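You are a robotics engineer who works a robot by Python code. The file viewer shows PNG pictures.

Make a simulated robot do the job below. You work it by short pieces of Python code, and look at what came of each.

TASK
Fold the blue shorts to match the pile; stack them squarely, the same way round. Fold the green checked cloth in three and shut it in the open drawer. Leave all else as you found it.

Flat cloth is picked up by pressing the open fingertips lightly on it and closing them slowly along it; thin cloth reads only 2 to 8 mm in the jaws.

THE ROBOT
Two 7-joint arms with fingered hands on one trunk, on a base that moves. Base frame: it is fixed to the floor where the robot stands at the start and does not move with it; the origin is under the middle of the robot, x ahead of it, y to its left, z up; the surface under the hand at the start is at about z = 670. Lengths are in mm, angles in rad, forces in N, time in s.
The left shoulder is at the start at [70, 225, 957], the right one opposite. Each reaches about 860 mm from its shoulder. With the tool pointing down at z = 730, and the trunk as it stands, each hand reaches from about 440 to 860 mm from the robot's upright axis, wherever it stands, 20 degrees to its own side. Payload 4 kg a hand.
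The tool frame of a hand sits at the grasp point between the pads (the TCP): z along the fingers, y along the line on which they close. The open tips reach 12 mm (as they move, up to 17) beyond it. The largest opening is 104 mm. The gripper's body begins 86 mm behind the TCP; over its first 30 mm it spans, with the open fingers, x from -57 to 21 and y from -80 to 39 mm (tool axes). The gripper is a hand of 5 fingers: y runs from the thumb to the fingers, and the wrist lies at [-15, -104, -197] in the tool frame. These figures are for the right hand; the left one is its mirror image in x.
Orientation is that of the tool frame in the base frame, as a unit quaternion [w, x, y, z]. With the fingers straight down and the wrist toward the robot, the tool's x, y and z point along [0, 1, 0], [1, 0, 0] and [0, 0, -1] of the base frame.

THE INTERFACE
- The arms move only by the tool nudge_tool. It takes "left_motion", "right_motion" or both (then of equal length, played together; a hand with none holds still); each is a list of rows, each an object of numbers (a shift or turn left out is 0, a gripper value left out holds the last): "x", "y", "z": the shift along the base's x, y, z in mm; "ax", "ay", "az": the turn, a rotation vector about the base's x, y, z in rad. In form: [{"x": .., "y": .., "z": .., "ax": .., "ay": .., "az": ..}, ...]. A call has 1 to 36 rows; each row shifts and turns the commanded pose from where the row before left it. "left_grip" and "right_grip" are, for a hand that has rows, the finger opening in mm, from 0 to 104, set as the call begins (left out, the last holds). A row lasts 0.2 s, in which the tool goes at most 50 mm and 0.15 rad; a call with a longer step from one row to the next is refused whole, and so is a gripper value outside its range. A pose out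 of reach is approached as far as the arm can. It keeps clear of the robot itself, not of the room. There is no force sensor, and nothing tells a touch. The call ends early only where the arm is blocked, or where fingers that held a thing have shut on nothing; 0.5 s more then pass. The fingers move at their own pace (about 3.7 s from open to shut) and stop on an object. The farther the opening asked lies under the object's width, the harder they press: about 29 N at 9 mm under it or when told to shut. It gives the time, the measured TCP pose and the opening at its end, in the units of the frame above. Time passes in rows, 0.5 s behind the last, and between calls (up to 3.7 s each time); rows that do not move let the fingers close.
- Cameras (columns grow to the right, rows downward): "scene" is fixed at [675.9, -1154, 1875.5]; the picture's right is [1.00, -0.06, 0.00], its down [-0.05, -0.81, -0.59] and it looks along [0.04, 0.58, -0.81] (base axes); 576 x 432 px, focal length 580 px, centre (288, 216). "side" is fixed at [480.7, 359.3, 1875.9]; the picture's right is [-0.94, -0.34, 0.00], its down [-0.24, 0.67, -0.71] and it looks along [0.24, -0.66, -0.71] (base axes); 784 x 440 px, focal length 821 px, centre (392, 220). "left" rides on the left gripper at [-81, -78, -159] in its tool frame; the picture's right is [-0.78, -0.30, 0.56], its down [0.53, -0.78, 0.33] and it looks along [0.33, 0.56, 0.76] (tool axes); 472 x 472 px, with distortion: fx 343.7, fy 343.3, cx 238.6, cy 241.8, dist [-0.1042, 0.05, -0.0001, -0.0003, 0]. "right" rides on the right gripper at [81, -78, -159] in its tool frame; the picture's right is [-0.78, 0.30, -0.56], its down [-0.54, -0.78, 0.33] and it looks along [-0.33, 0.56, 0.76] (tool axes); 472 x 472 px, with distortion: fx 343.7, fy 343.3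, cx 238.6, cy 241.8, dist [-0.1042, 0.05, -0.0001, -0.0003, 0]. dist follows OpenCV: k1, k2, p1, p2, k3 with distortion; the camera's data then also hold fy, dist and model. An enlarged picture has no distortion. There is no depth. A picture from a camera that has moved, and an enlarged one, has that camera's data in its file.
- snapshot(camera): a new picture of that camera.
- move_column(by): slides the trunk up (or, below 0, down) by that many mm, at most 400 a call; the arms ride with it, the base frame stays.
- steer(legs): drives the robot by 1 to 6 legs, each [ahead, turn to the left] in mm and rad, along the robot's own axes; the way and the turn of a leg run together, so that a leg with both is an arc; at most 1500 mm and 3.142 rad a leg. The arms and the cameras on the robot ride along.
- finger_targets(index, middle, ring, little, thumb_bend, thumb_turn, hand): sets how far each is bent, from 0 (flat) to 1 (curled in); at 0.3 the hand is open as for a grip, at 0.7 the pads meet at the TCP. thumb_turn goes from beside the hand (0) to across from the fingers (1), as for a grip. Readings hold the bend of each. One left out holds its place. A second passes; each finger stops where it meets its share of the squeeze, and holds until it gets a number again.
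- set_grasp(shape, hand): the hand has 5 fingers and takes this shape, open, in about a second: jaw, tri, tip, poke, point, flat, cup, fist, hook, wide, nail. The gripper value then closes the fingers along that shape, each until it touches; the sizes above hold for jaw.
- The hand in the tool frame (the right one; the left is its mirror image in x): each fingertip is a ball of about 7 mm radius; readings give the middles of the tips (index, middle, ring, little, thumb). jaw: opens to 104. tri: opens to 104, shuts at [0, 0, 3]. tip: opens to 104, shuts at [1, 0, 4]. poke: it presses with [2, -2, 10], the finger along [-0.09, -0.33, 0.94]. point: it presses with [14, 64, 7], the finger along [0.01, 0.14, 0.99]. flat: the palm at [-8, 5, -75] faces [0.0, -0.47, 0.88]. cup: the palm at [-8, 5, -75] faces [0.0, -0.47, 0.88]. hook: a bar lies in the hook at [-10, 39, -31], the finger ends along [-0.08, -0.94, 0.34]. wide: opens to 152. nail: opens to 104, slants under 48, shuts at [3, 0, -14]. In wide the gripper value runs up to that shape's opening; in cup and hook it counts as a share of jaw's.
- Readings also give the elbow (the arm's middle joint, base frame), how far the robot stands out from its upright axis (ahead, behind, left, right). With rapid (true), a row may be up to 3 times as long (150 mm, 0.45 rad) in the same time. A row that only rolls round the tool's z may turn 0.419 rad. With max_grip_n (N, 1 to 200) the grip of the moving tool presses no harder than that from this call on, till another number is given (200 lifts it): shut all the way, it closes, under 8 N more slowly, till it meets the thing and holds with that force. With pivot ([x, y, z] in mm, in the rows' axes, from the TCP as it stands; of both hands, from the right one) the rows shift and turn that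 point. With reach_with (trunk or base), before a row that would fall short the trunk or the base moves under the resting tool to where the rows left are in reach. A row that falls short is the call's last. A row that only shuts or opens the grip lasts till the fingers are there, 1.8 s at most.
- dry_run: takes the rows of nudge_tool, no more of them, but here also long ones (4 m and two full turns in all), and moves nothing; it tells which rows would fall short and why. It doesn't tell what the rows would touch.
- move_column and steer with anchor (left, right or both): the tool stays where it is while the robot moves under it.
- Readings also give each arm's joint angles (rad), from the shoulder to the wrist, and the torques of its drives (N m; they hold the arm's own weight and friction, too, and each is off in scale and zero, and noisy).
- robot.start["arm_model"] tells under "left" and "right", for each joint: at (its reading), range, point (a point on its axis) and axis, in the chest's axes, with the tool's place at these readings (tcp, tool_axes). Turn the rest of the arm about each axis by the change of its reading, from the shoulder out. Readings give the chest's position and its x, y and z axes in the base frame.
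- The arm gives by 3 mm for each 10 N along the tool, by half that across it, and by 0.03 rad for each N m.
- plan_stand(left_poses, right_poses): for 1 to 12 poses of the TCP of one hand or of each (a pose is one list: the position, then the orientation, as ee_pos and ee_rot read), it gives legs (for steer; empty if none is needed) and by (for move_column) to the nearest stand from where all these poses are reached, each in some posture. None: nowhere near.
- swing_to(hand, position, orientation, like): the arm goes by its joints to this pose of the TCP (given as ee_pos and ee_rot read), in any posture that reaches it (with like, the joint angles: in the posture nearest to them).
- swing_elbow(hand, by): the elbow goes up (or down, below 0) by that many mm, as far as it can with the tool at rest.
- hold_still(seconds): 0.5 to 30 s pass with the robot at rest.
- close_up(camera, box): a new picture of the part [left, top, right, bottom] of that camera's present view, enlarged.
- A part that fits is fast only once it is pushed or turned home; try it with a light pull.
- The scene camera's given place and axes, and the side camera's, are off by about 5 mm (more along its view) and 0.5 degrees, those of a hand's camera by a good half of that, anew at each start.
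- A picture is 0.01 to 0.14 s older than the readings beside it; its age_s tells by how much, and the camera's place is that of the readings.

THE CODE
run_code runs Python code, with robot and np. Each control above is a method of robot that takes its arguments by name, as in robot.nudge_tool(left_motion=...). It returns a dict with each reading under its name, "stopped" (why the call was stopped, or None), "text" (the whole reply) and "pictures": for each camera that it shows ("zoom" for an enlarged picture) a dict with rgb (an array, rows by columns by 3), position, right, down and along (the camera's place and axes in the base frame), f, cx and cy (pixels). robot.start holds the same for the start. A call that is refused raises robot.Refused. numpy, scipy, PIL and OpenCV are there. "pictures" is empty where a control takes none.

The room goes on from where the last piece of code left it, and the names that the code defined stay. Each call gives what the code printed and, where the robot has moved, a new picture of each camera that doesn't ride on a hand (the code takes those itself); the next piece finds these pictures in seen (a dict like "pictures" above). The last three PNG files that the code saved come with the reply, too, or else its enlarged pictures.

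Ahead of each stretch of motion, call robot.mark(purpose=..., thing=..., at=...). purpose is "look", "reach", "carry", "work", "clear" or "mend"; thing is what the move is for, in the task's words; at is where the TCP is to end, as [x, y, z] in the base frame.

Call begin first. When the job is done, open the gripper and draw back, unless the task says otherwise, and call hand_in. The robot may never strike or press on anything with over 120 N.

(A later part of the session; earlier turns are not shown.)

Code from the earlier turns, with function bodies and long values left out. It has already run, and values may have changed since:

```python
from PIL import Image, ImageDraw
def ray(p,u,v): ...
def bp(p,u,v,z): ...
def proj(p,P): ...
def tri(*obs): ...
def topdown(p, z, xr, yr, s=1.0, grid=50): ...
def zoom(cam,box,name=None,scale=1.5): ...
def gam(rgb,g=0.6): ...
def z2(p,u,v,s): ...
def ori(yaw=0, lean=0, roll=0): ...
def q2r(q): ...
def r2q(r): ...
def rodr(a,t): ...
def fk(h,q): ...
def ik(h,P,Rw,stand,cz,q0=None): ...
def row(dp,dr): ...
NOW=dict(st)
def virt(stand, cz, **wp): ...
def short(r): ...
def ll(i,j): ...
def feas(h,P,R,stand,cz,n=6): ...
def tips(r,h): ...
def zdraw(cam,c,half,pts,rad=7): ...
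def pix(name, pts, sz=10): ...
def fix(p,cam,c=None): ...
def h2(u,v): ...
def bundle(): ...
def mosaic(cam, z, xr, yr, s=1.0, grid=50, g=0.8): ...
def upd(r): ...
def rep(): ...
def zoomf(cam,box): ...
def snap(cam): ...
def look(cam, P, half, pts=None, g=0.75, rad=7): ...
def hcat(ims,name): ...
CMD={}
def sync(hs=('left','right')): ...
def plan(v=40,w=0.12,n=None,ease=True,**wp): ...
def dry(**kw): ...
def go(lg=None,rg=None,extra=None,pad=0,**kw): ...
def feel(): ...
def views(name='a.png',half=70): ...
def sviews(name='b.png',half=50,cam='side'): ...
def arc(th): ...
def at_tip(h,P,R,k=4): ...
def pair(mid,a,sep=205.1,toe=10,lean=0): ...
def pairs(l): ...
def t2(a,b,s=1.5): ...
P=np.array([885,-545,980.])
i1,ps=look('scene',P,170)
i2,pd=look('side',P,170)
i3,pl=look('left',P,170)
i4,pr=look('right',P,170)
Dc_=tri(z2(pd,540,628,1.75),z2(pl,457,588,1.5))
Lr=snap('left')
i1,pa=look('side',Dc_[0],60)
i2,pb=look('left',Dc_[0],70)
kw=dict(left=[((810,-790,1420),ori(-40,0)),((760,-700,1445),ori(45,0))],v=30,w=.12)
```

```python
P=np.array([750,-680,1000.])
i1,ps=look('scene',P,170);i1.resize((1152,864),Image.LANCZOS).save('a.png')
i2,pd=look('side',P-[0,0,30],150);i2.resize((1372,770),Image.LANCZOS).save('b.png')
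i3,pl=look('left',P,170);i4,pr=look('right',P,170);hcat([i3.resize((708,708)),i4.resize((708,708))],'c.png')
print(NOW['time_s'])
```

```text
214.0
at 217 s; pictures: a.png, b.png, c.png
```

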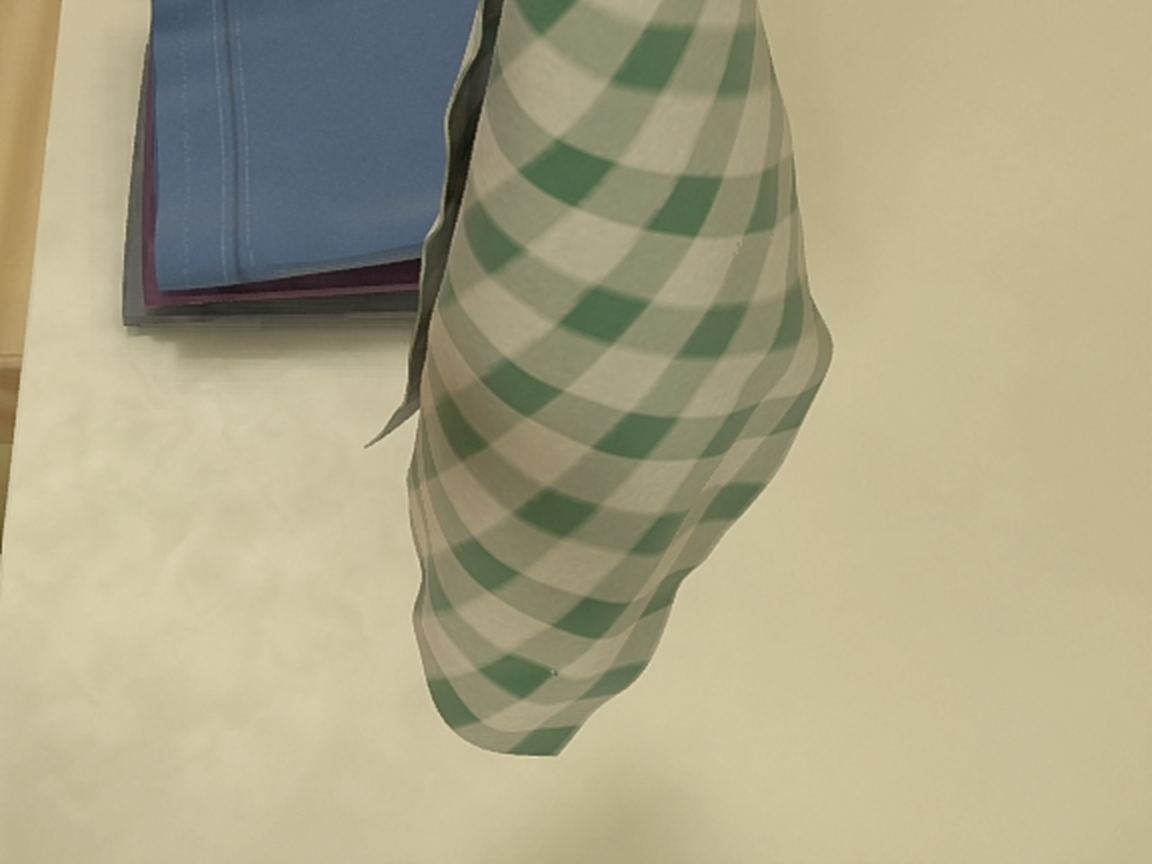

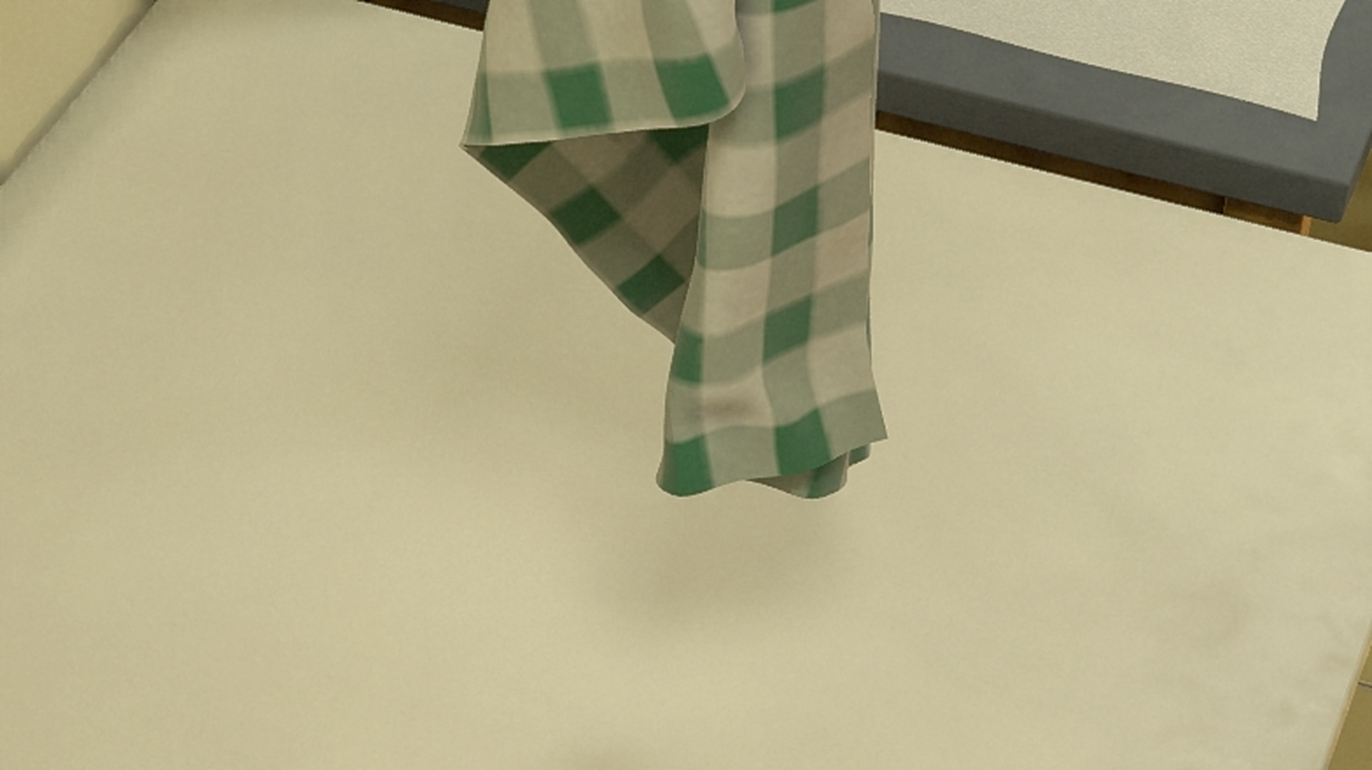

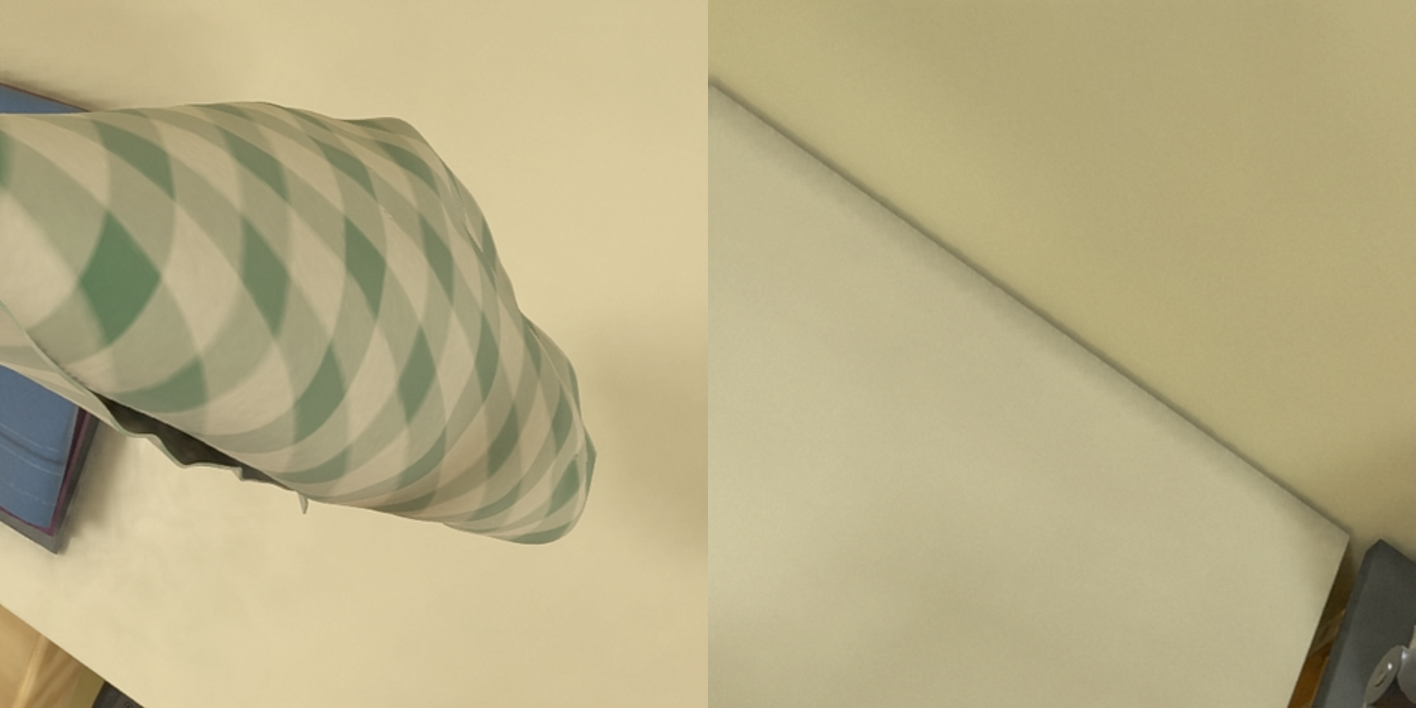

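```python
Dt=tri(z2(ps,366,447,2),z2(pd,886,437,1.75),z2(pl,305,513,1.5));print('D',Dt)
Ct=tri(z2(ps,556,755,2),z2(pl,595,460,1.5));print('C',Ct)
A_=np.array(NOW['left_ee_pos'])-[0,0,4]
print(np.linalg.norm(Dt[0]-A_),np.linalg.norm(Ct[0]-A_),np.sqrt(np.linalg.norm(Ct[0]-A_)**2-np.linalg.norm(Dt[0]-A_)**2))
print('edge1',tri(z2(ps,407,402,2),z2(pd,872,372,1.75)))
print('rimfold',tri(z2(ps,831,345,2),z2(pd,462,147,1.75)))
i1,qs=look('scene',Dt[0]+[10,0,15],40);i2,qd=look('side',Dt[0]+[20,0,15],50);i3,ql=look('left',Dt[0],50);hcat([i1,i2,i3],'a.png')
```

```text
D (array([ 668.6, -670.5,  975.9]), [2.4, 0.5, 2.6])
C (array([ 737.2, -768.8,  894. ]), [0.3, 0.3])
475.38525429382 552.1872508488401 280.92636045768285
edge1 (array([ 680.3, -667.2, 1007.7]), [4.3, 4.3])
rimfold (array([ 843. , -681.5, 1059.1]), [0.1, 0.1])
at 217 s; pictures: a.png
```

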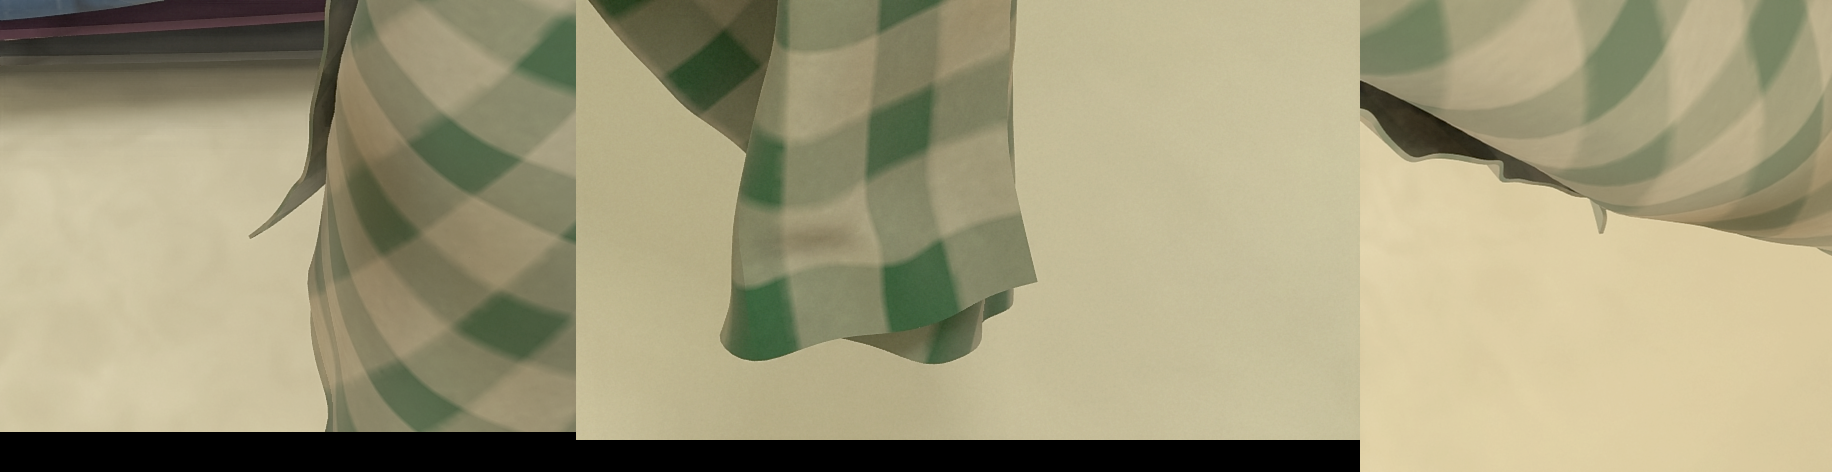

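```python
RDg=ori(-40,0,65);print(RDg.as_matrix().T.round(2))
G=np.array([688,-657,997.]);zD=RDg.apply([0,0,1])
robot.mark(purpose='reach',thing='green checked cloth, second corner',at=G.tolist())
kw=dict(right=[((615,-860,1110),ori(-25,2,35)),(G-zD*110,ori(-38,0,61)),(G-zD*60,RDg)],v=36,w=.12)
if dry(right=kw['right']+[(G,None)]):
    go(rg=42,**kw);rep()
    T=tips(NOW,'right')+zD*60
    i1,qs=look('scene',G,80,T);i2,qd=look('side',G,70,T);i3,qr=look('right',G,70,T);hcat([i1,i2,i3],'a.png')
```

```text
[[ 0.27  0.32  0.91]
 [ 0.77 -0.64 -0.  ]
 [ 0.58  0.69 -0.42]]
dry 15 rows: right hand would fall short: row 4, 5, 6, 7, 8, 9, 10, 11 (row 4: joint 4 at its end (1 is at the shoulder); short by 10.0 mm and 0.035 rad; another posture of the arm reaches the last pose; with reach_with the robot looks for a p
at 217 s; pictures: scene, side
```

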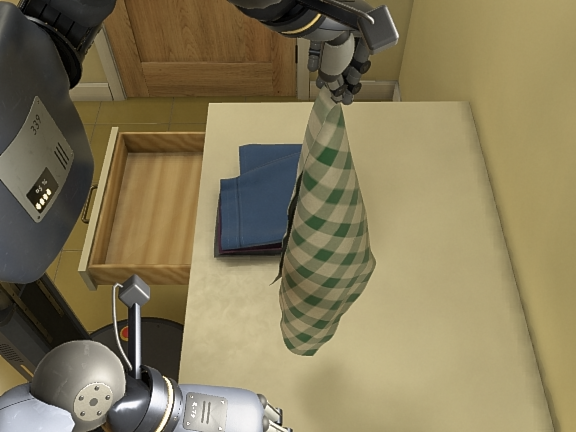

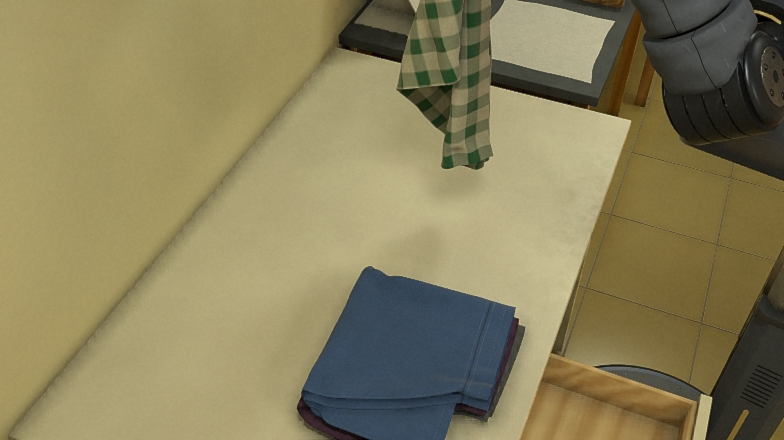

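```python
kw=dict(right=[((660,-950,1060),ori(-12,2,18)),((630,-840,1010),ori(-30,0,45)),(G-zD*110+[0,0,-10],ori(-38,0,61)),(G-zD*60,RDg)],v=38,w=.13)
if dry(right=kw['right']+[(G,None)]):
    go(rg=42,**kw);rep()
    T=tips(NOW,'right')+zD*60
    i1,qs=look('scene',G,80,T);i2,qd=look('side',G,70,T);i3,qr=look('right',G,70,T);hcat([i1,i2,i3],'a.png')
```

```text
dry 16 rows: every row is in reach
right at [652.2, -699.6, 1022.6] err [-0.8 -0.9  0.2] rot 0.2 w 41.5
t 220.5 base [264.0, -623.5, -0.24] chest [265.4, -622.8, 1354.4]
left [759.5, -701.1, 1445.2] [-0.001, 0.384, 0.923, 0.0] w 0.0 q [2.498, 0.061, -1.95, 1.307, 1.943, -1.913, 1.984] elbow [586.0, -468.0, 1614.0]
right [652.2, -699.6, 1022.6] [-0.227, 0.765, 0.355, 0.487] w 41.5 q [0.499, 0.66, -1.552, 2.204, -0.688, -1.15, 2.724] elbow [362.0, -1070.0, 1115.0]
at 221 s; pictures: scene, side, a.png
```

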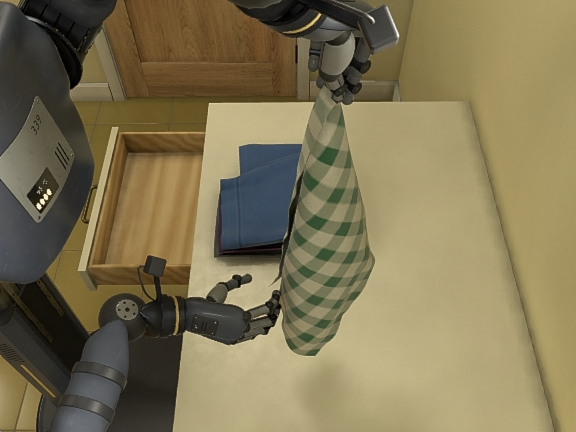

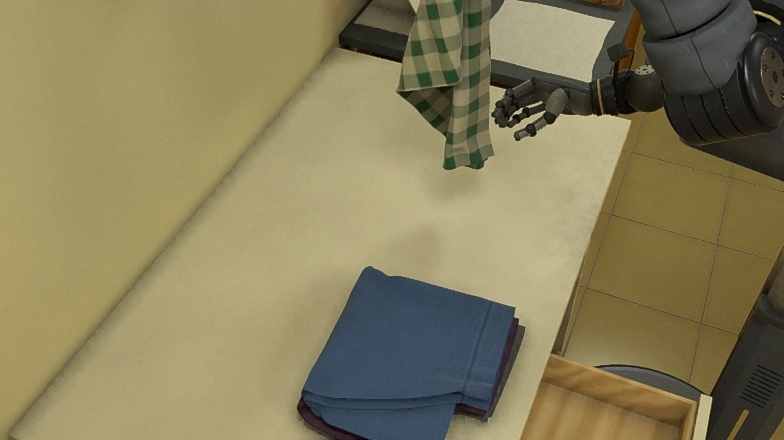

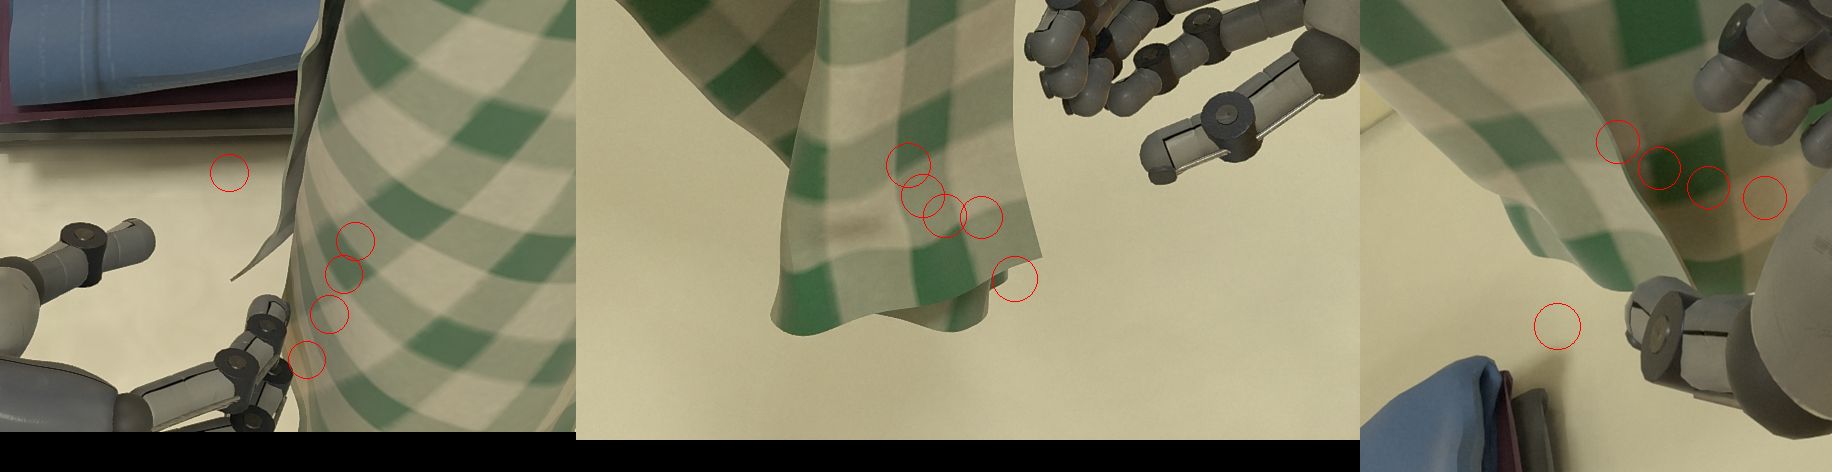

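```python
yD=RDg.apply([0,1,0])
go(right=[(G-zD*30-yD*11,None),(G-yD*10,None)],v=14)
i1,qs=look('scene',G,70);i2,qd=look('side',G,60);i3,qr=look('right',G,70);hcat([i1,i2,i3],'a.png')
```

```text
right at [679.8, -651.8, 997.2] err [-0.5 -1.2  0.2] rot 0.2 w 41.5
at 225 s; pictures: scene, side, a.png
```

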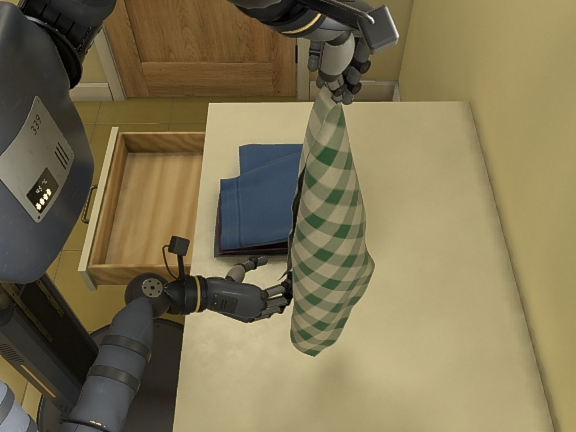

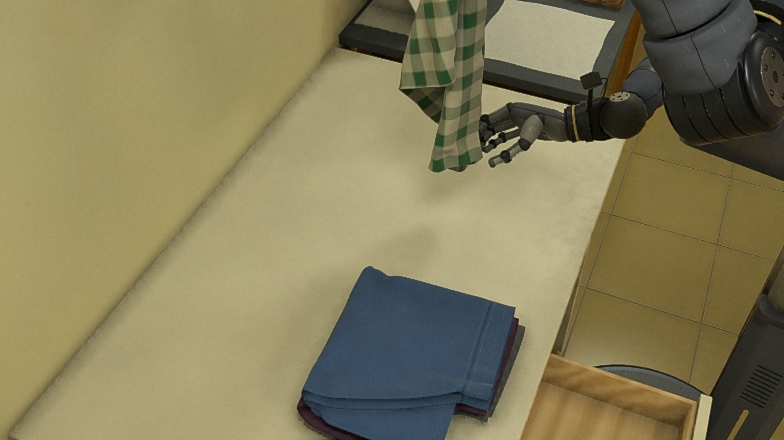

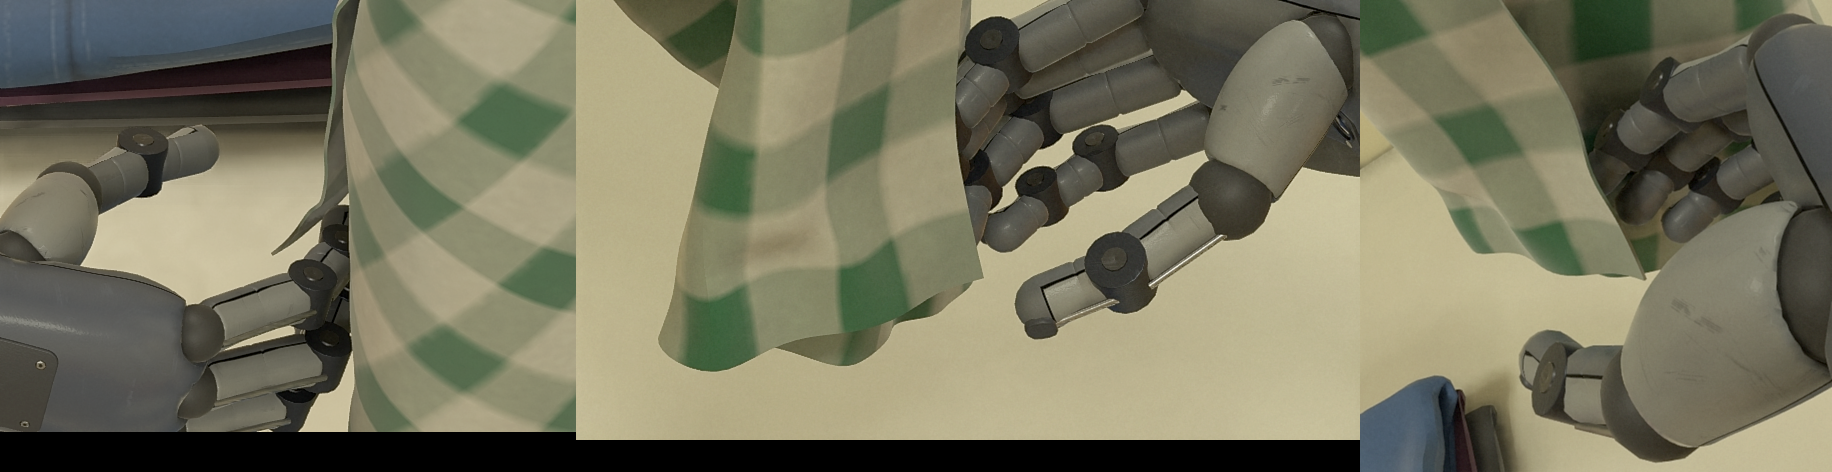

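```python
def intool(h,P): return q2r(NOW[h+'_ee_rot']).inv().apply(np.array(P)-NOW[h+'_ee_pos']).round(1)
Dt=tri((qs,271,253),(qd,407,278),(qr,285,278));print(Dt,intool('right',Dt[0]))
e=tri((qd,393,212),(qr,256,222));print('edge check1',e,intool('right',e[0]))
e=tri((qd,322,235),(qr,196,228));print('in11',e,intool('right',e[0]))
e=tri((qd,332,305),(qr,218,275));print('DC1',e,intool('right',e[0]))
print(NOW['right_fingertips'])
```

```text
(array([ 681.9, -659.3,  975.3]), [1.0, 0.8, 1.3]) [-21.7   6.5   5.3]
edge check1 (array([ 689.2, -663.2,  994.6]), [0.0, 0.0]) [-3.5 14.5 -1.3]
in11 (array([ 703.5, -645.1,  995.1]), [1.6, 1.6]) [ 6.7 13.8 19.4]
DC1 (array([ 698.2, -640.4,  975.8]), [1.0, 1.0]) [-10.7   6.7  27.7]
[[5.9, 27.7, 3.3], [-10.8, 27.4, 3.9], [-27.8, 28.7, 0.0], [-42.8, 30.5, -11.1], [-0.1, -29.1, 4.0]]
at 225 s; pictures: none, as the robot has not moved
```

```python
P0=CMD['right'][0]
go(rg=0,right=[(P0+zD*15+yD*5,None),(P0+zD*16+yD*11,None)],n=4,ease=False,pad=5);feel()
G2=np.array(NOW['right_ee_pos'])
i1,qs=look('scene',G2,70);i2,qd=look('side',G2,60);i3,qr=look('right',G2,70);hcat([i1,i2,i3],'a.png')
```

```text
right at [697.0, -647.8, 990.1] err [-1.1 -1.3 -0.1] rot 0.2 w 0.0
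left tipz [1442.3 1438.9 1444.  1457.3 1444.2] bend [0.71, 0.7, 0.72, 0.72, 0.72, 1.0] tq [10.09, 2.96, 4.26, -3.17, -0.46, -0.44, 0.03]
right tipz [996.2 978.1 966.4 955.6 989.5] bend [0.7, 0.72, 0.72, 0.72, 0.7, 1.0] tq [8.78, -0.61, 2.96, 4.94, -0.94, 0.17, 0.05]
at 232 s; pictures: scene, side, a.png
```

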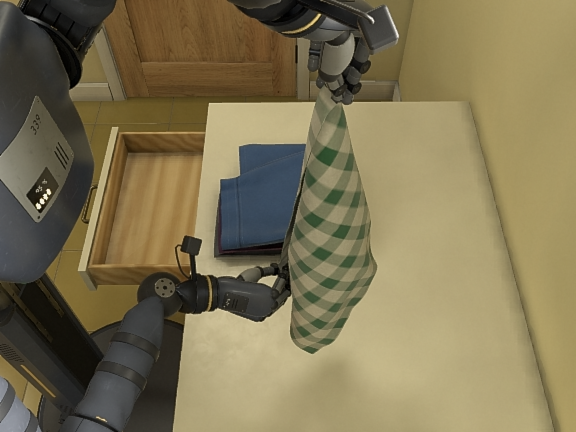

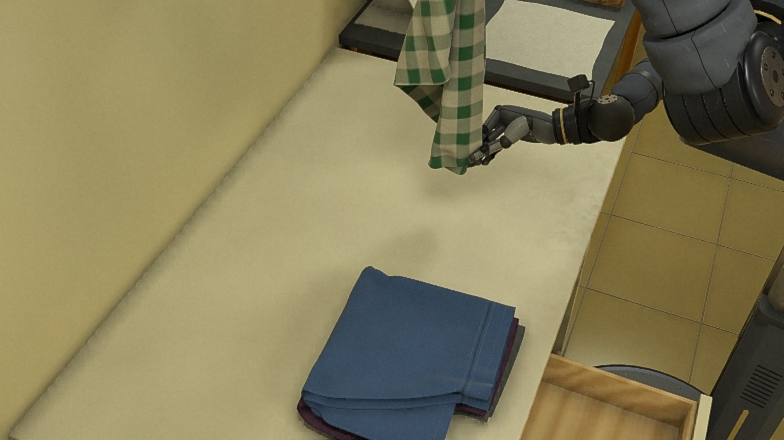

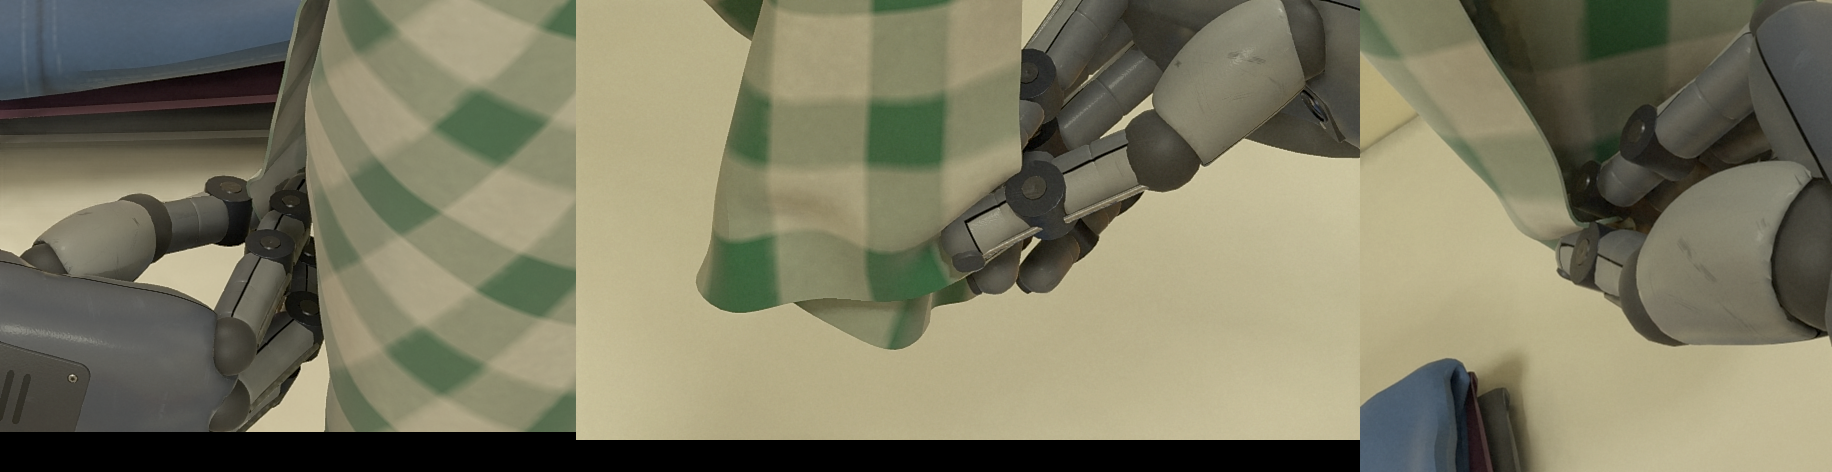

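```python
robot.mark(purpose='work',thing='green checked cloth: spread it and lay it flat',at=[800,-1050,800])
aL=-20;uL=np.array([np.cos(np.radians(aL)),np.sin(np.radians(aL)),0]);nL=np.array([-uL[1],uL[0],0])
R0_=np.array([520,-950,1320.]);L0_=R0_+nL*455
Lw=[((760,-690,1440),None),((745,-620,1420),ori(40,-5)),((710,-555,1370),ori(35,-10)),(L0_,ori(30,-10))]
Rw=[((630,-700,1020),ori(-35,0,58)),((600,-850,1090),ori(-20,0,45)),((560,-945,1210),ori(0,0,35)),(R0_,ori(10,0,30))]
print([round(np.linalg.norm(np.array(a[0])-b_[0])) for a,b_ in zip(Lw,Rw)],L0_)
kw=dict(left=Lw,right=Rw,v=30,w=.12)
rows,_=plan(**kw);pl_=CMD['left'][0].copy();pr_=CMD['right'][0].copy();ds=[]
for a,b_ in zip(rows['left'],rows['right']):
    pl_+=[a['x'],a['y'],a['z']];pr_+=[b_['x'],b_['y'],b_['z']];ds.append(round(np.linalg.norm(pl_-pr_)))
print(ds)
dry(**kw)
```

```text
[440, 428, 447, 455] [ 675.61916521 -522.43985754 1320.        ]
[459, 454, 447, 439, 431, 425, 422, 423, 425, 428, 431, 436, 441, 446, 448, 446, 447, 449, 452, 455]
dry 20 rows: every row is in reach
at 232 s; pictures: scene, side
```

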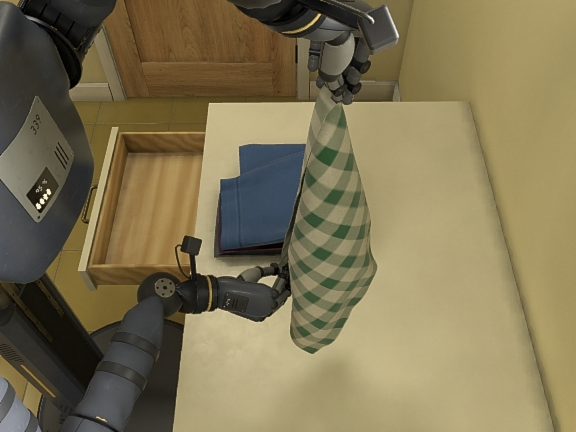

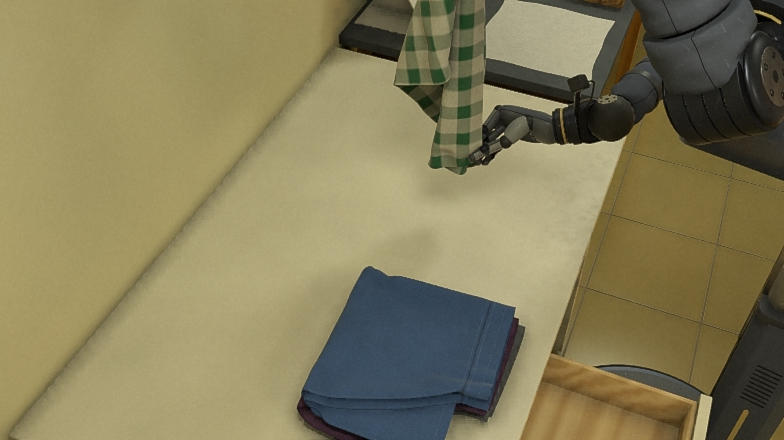

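```python
go(**kw)
upd(robot.move_column(by=-170));rep();sync()
```

```text
left at [674.2, -523.4, 1320.1] err [-1.4 -1.   0.1] rot 0.4 w 0.0
right at [518.8, -950.8, 1319.9] err [-1.2 -0.8 -0.1] rot 0.4 w 0.0
t 239.3 base [264.0, -623.5, -0.24] chest [265.1, -622.9, 1185.5]
left [674.1, -524.2, 1151.3] [-0.047, 0.497, 0.863, -0.075] w 0.0 q [2.595, 0.785, -2.014, 2.255, 1.901, -1.653, 2.03] elbow [571.0, -239.0, 1392.0]
right [519.4, -951.0, 1150.0] [-0.198, 0.623, 0.739, 0.165] w 0.0 q [1.426, 1.759, -0.939, 2.297, 2.234, -1.162, 0.365] elbow [159.0, -1165.0, 1204.0]
at 240 s; pictures: scene, side
```

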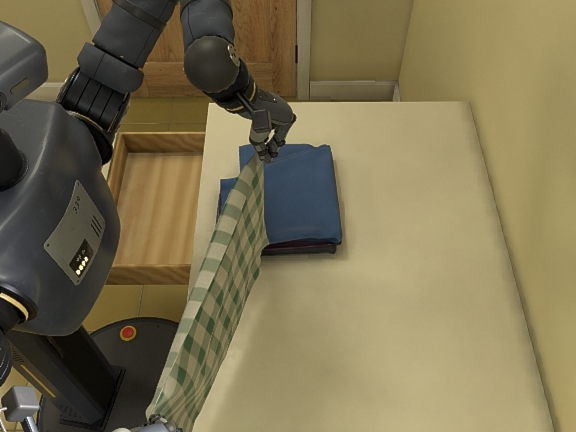

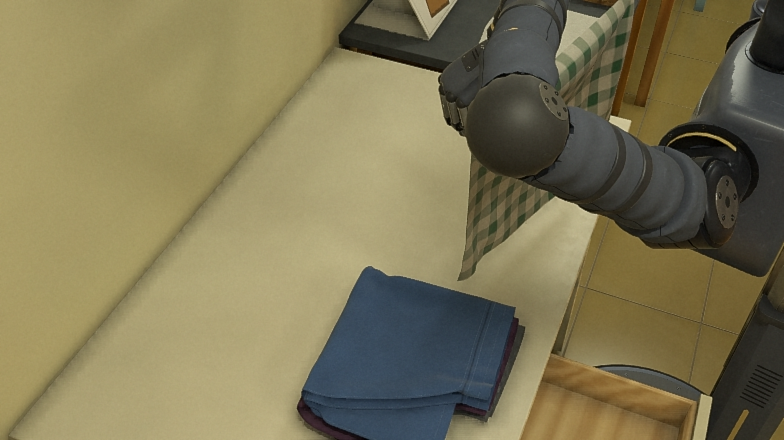

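```python
i1,ps=look('scene',(660,-560,960),200);i2,pd=look('side',(660,-560,900),130);hcat([i1,i2],'a.png')
Lr=snap('left');Rr=snap('right');hcat([Image.fromarray(gam(p['rgb'],.8)).resize((708,708),Image.LANCZOS) for p in (Lr,Rr)],'b.png')
print(proj(Lr,[[520,-950,840],[675,-522,840]])*1.5,proj(Rr,[[520,-950,840],[675,-522,840]])*1.5)
```

```text
[[3772.62686737 1826.48200169]
 [ 531.60669812  465.78598569]] [[316.47266734 597.74098499]
 [ 71.37289126 292.30006699]]
at 240 s; pictures: a.png, b.png
```

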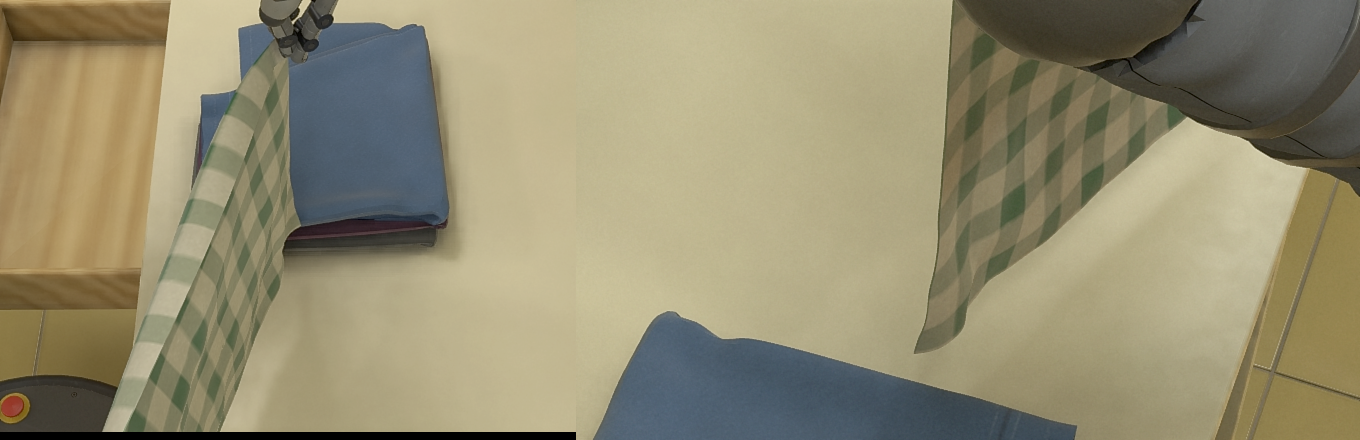

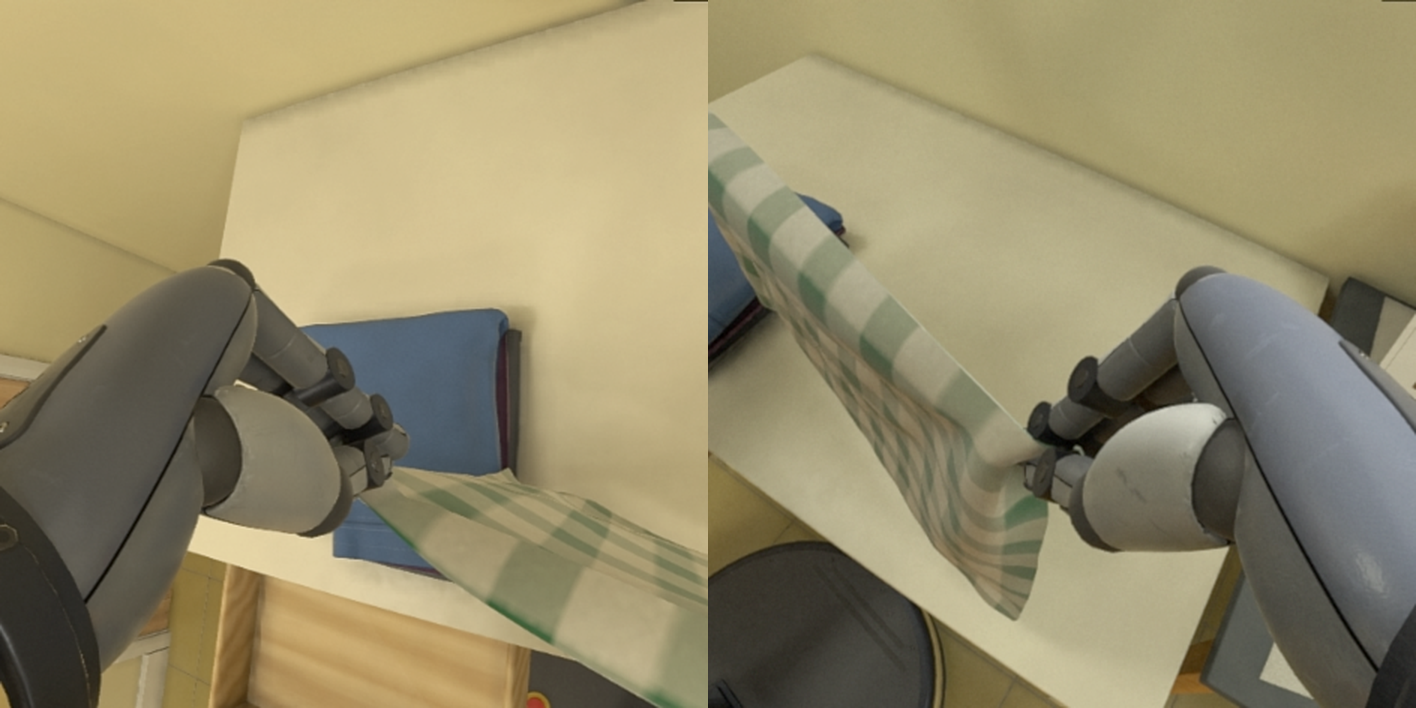

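```python
Bt=tri((ps,299,226),(pd,339,352));print('B',Bt,NOW['left_ee_pos'][2]-Bt[0][2])
H=NOW['left_ee_pos'][2]-Bt[0][2]
def lay(s,z,lo,ro,sep=456): 
    R=R0_*[1,1,0]+uL*s+[0,0,z];return ((R+nL*sep,lo),(R,ro))
zt=782+H
seq=[lay(-12,zt+18,ori(30,-10),ori(10,0,30)),lay(10,zt-6,ori(30,-10),ori(10,0,30)),lay(75,zt-28,ori(30,-8),ori(5,0,26)),lay(160,zt-120,ori(32,-4),ori(0,0,18)),lay(H-24,806,ori(35,0),ori(-10,0,5))]
print([(p[0][0].round(),p[1][0].round()) for p in seq])
kw=dict(v=26,**pairs(seq));dry(**kw)
```

```text
B (array([ 669.9, -498. ,  845.1]), [0.8, 0.8]) 306.19999999999993
[(array([ 665., -517., 1106.]), array([ 509., -946., 1106.])), (array([ 685., -525., 1082.]), array([ 529., -953., 1082.])), (array([ 746., -547., 1060.]), array([ 590., -976., 1060.])), (array([ 826., -576.,  968.]), array([  670., -1005.,   968.])), (array([ 941., -618.,  806.]), array([  785., -1047.,   806.]))]
dry 20 rows: every row is in reach
at 240 s; pictures: scene, side
```

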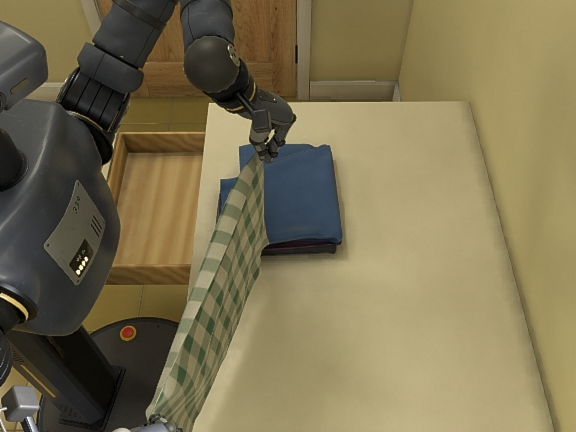

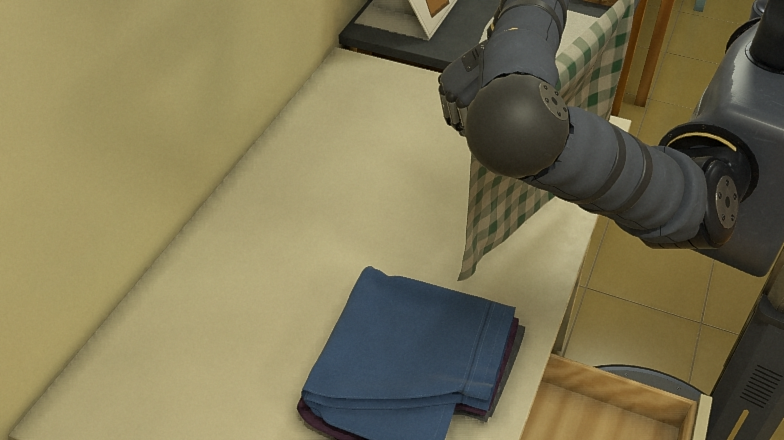

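```python
R0_=np.array([520,-961,0.])
seq=[lay(-25,zt+20,ori(30,-10),ori(10,0,30)),lay(-8,zt-4,ori(30,-10),ori(10,0,30)),lay(45,zt-26,ori(30,-8),ori(5,0,26)),lay(150,zt-132,ori(32,-4),ori(0,0,18)),lay(300,803,ori(35,0),ori(-10,0,5))]
kw=dict(v=26,**pairs(seq))
if dry(**kw):
    go(**kw);views(half=120)
    im,_=mosaic('side',783,(440,1100),(-1150,-450),1.2);im2,_=mosaic('scene',783,(440,1100),(-900,-450),1.2);hcat([im,im2],'c.png')
```

```text
dry 21 rows: every row is in reach
left at [958.0, -634.6, 802.3] err [ 0.1  0.5 -0.7] rot 0.6 w 0.0
right at [801.4, -1062.6, 802.7] err [-0.5  1.  -0.3] rot 0.3 w 0.0
at 244 s; pictures: scene, side, a.png, c.png
```

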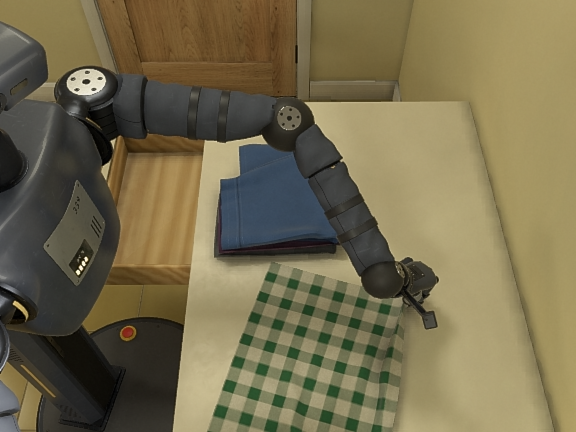

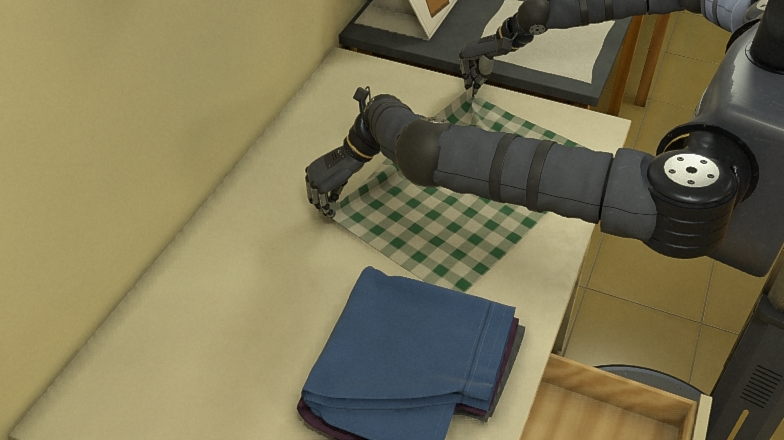

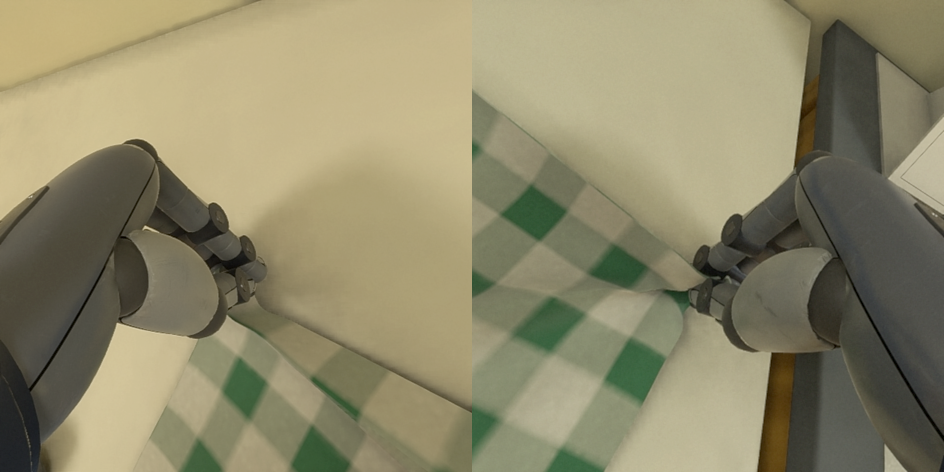

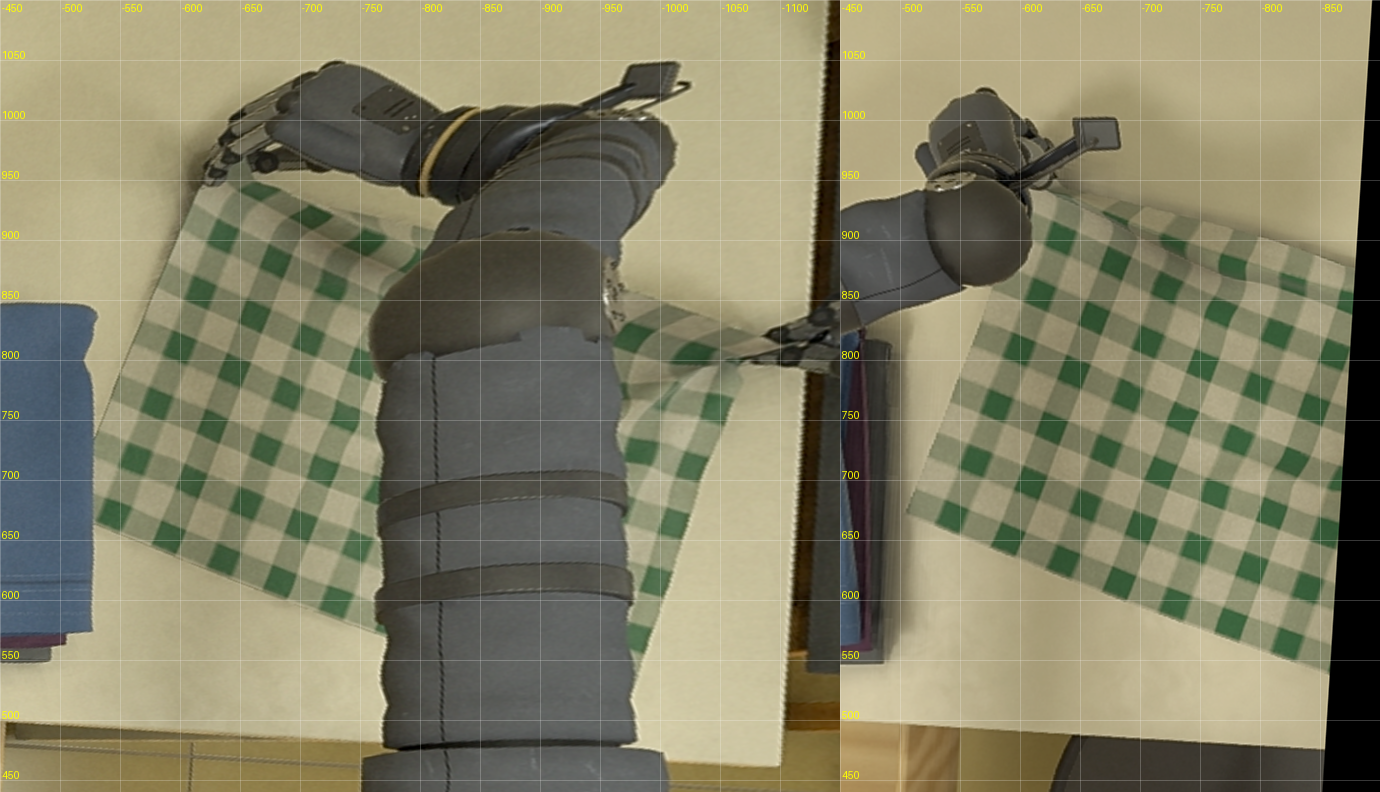

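```python
robot.mark(purpose='clear',thing='green checked cloth',at=[850,-1060,900])
pl_,pr_=CMD['left'][0],CMD['right'][0]
dL=np.array([np.cos(np.radians(30)),np.sin(np.radians(30)),0]);dR=np.array([np.cos(np.radians(-22)),np.sin(np.radians(-22)),0])
go(lg=40,rg=40,n=6,ease=False,left=[(pl_+dL*20+[0,0,-1],ori(33,6))],right=[(pr_+dR*20+[0,0,-1],ori(-12,6,3))])
kw=dict(v=22,left=[(pl_+dL*48+[0,0,1],ori(30,12)),(pl_+dL*50+[0,0,50],ori(20,12)),(pl_+[-40,20,130],ori(-10,6))],right=[(pr_+dR*48+[0,0,0],ori(-12,10,3)),(pr_+dR*50+[0,0,50],None),(pr_+[-90,40,130],ori(-20,5))])
if dry(**kw): go(**kw)
im,_=mosaic('side',783,(440,1100),(-1150,-450),1.2);im2,_=mosaic('scene',783,(440,1100),(-900,-450),1.2);hcat([im,im2],'c.png')
Lr=snap('left');Rr=snap('right');hcat([topdown(p,783,(440,1100),(-1150,-450),1.1) for p in (Lr,Rr)],'b.png')
```

```text
left at [975.6, -624.6, 800.4] err [ 0.4  0.5 -1.6] rot 0.7 w 40.6
right at [820.0, -1070.6, 801.7] err [-0.5  0.5 -0.3] rot 0.3 w 41.6
dry 13 rows: every row is in reach
left at [918.3, -614.1, 931.8] err [ 0.4  1.  -1.2] rot 0.6 w 40.6
right at [711.0, -1023.5, 933.2] err [-0.9  0.1  0.2] rot 0.2 w 41.5
at 249 s; pictures: scene, side, c.png, b.png
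```

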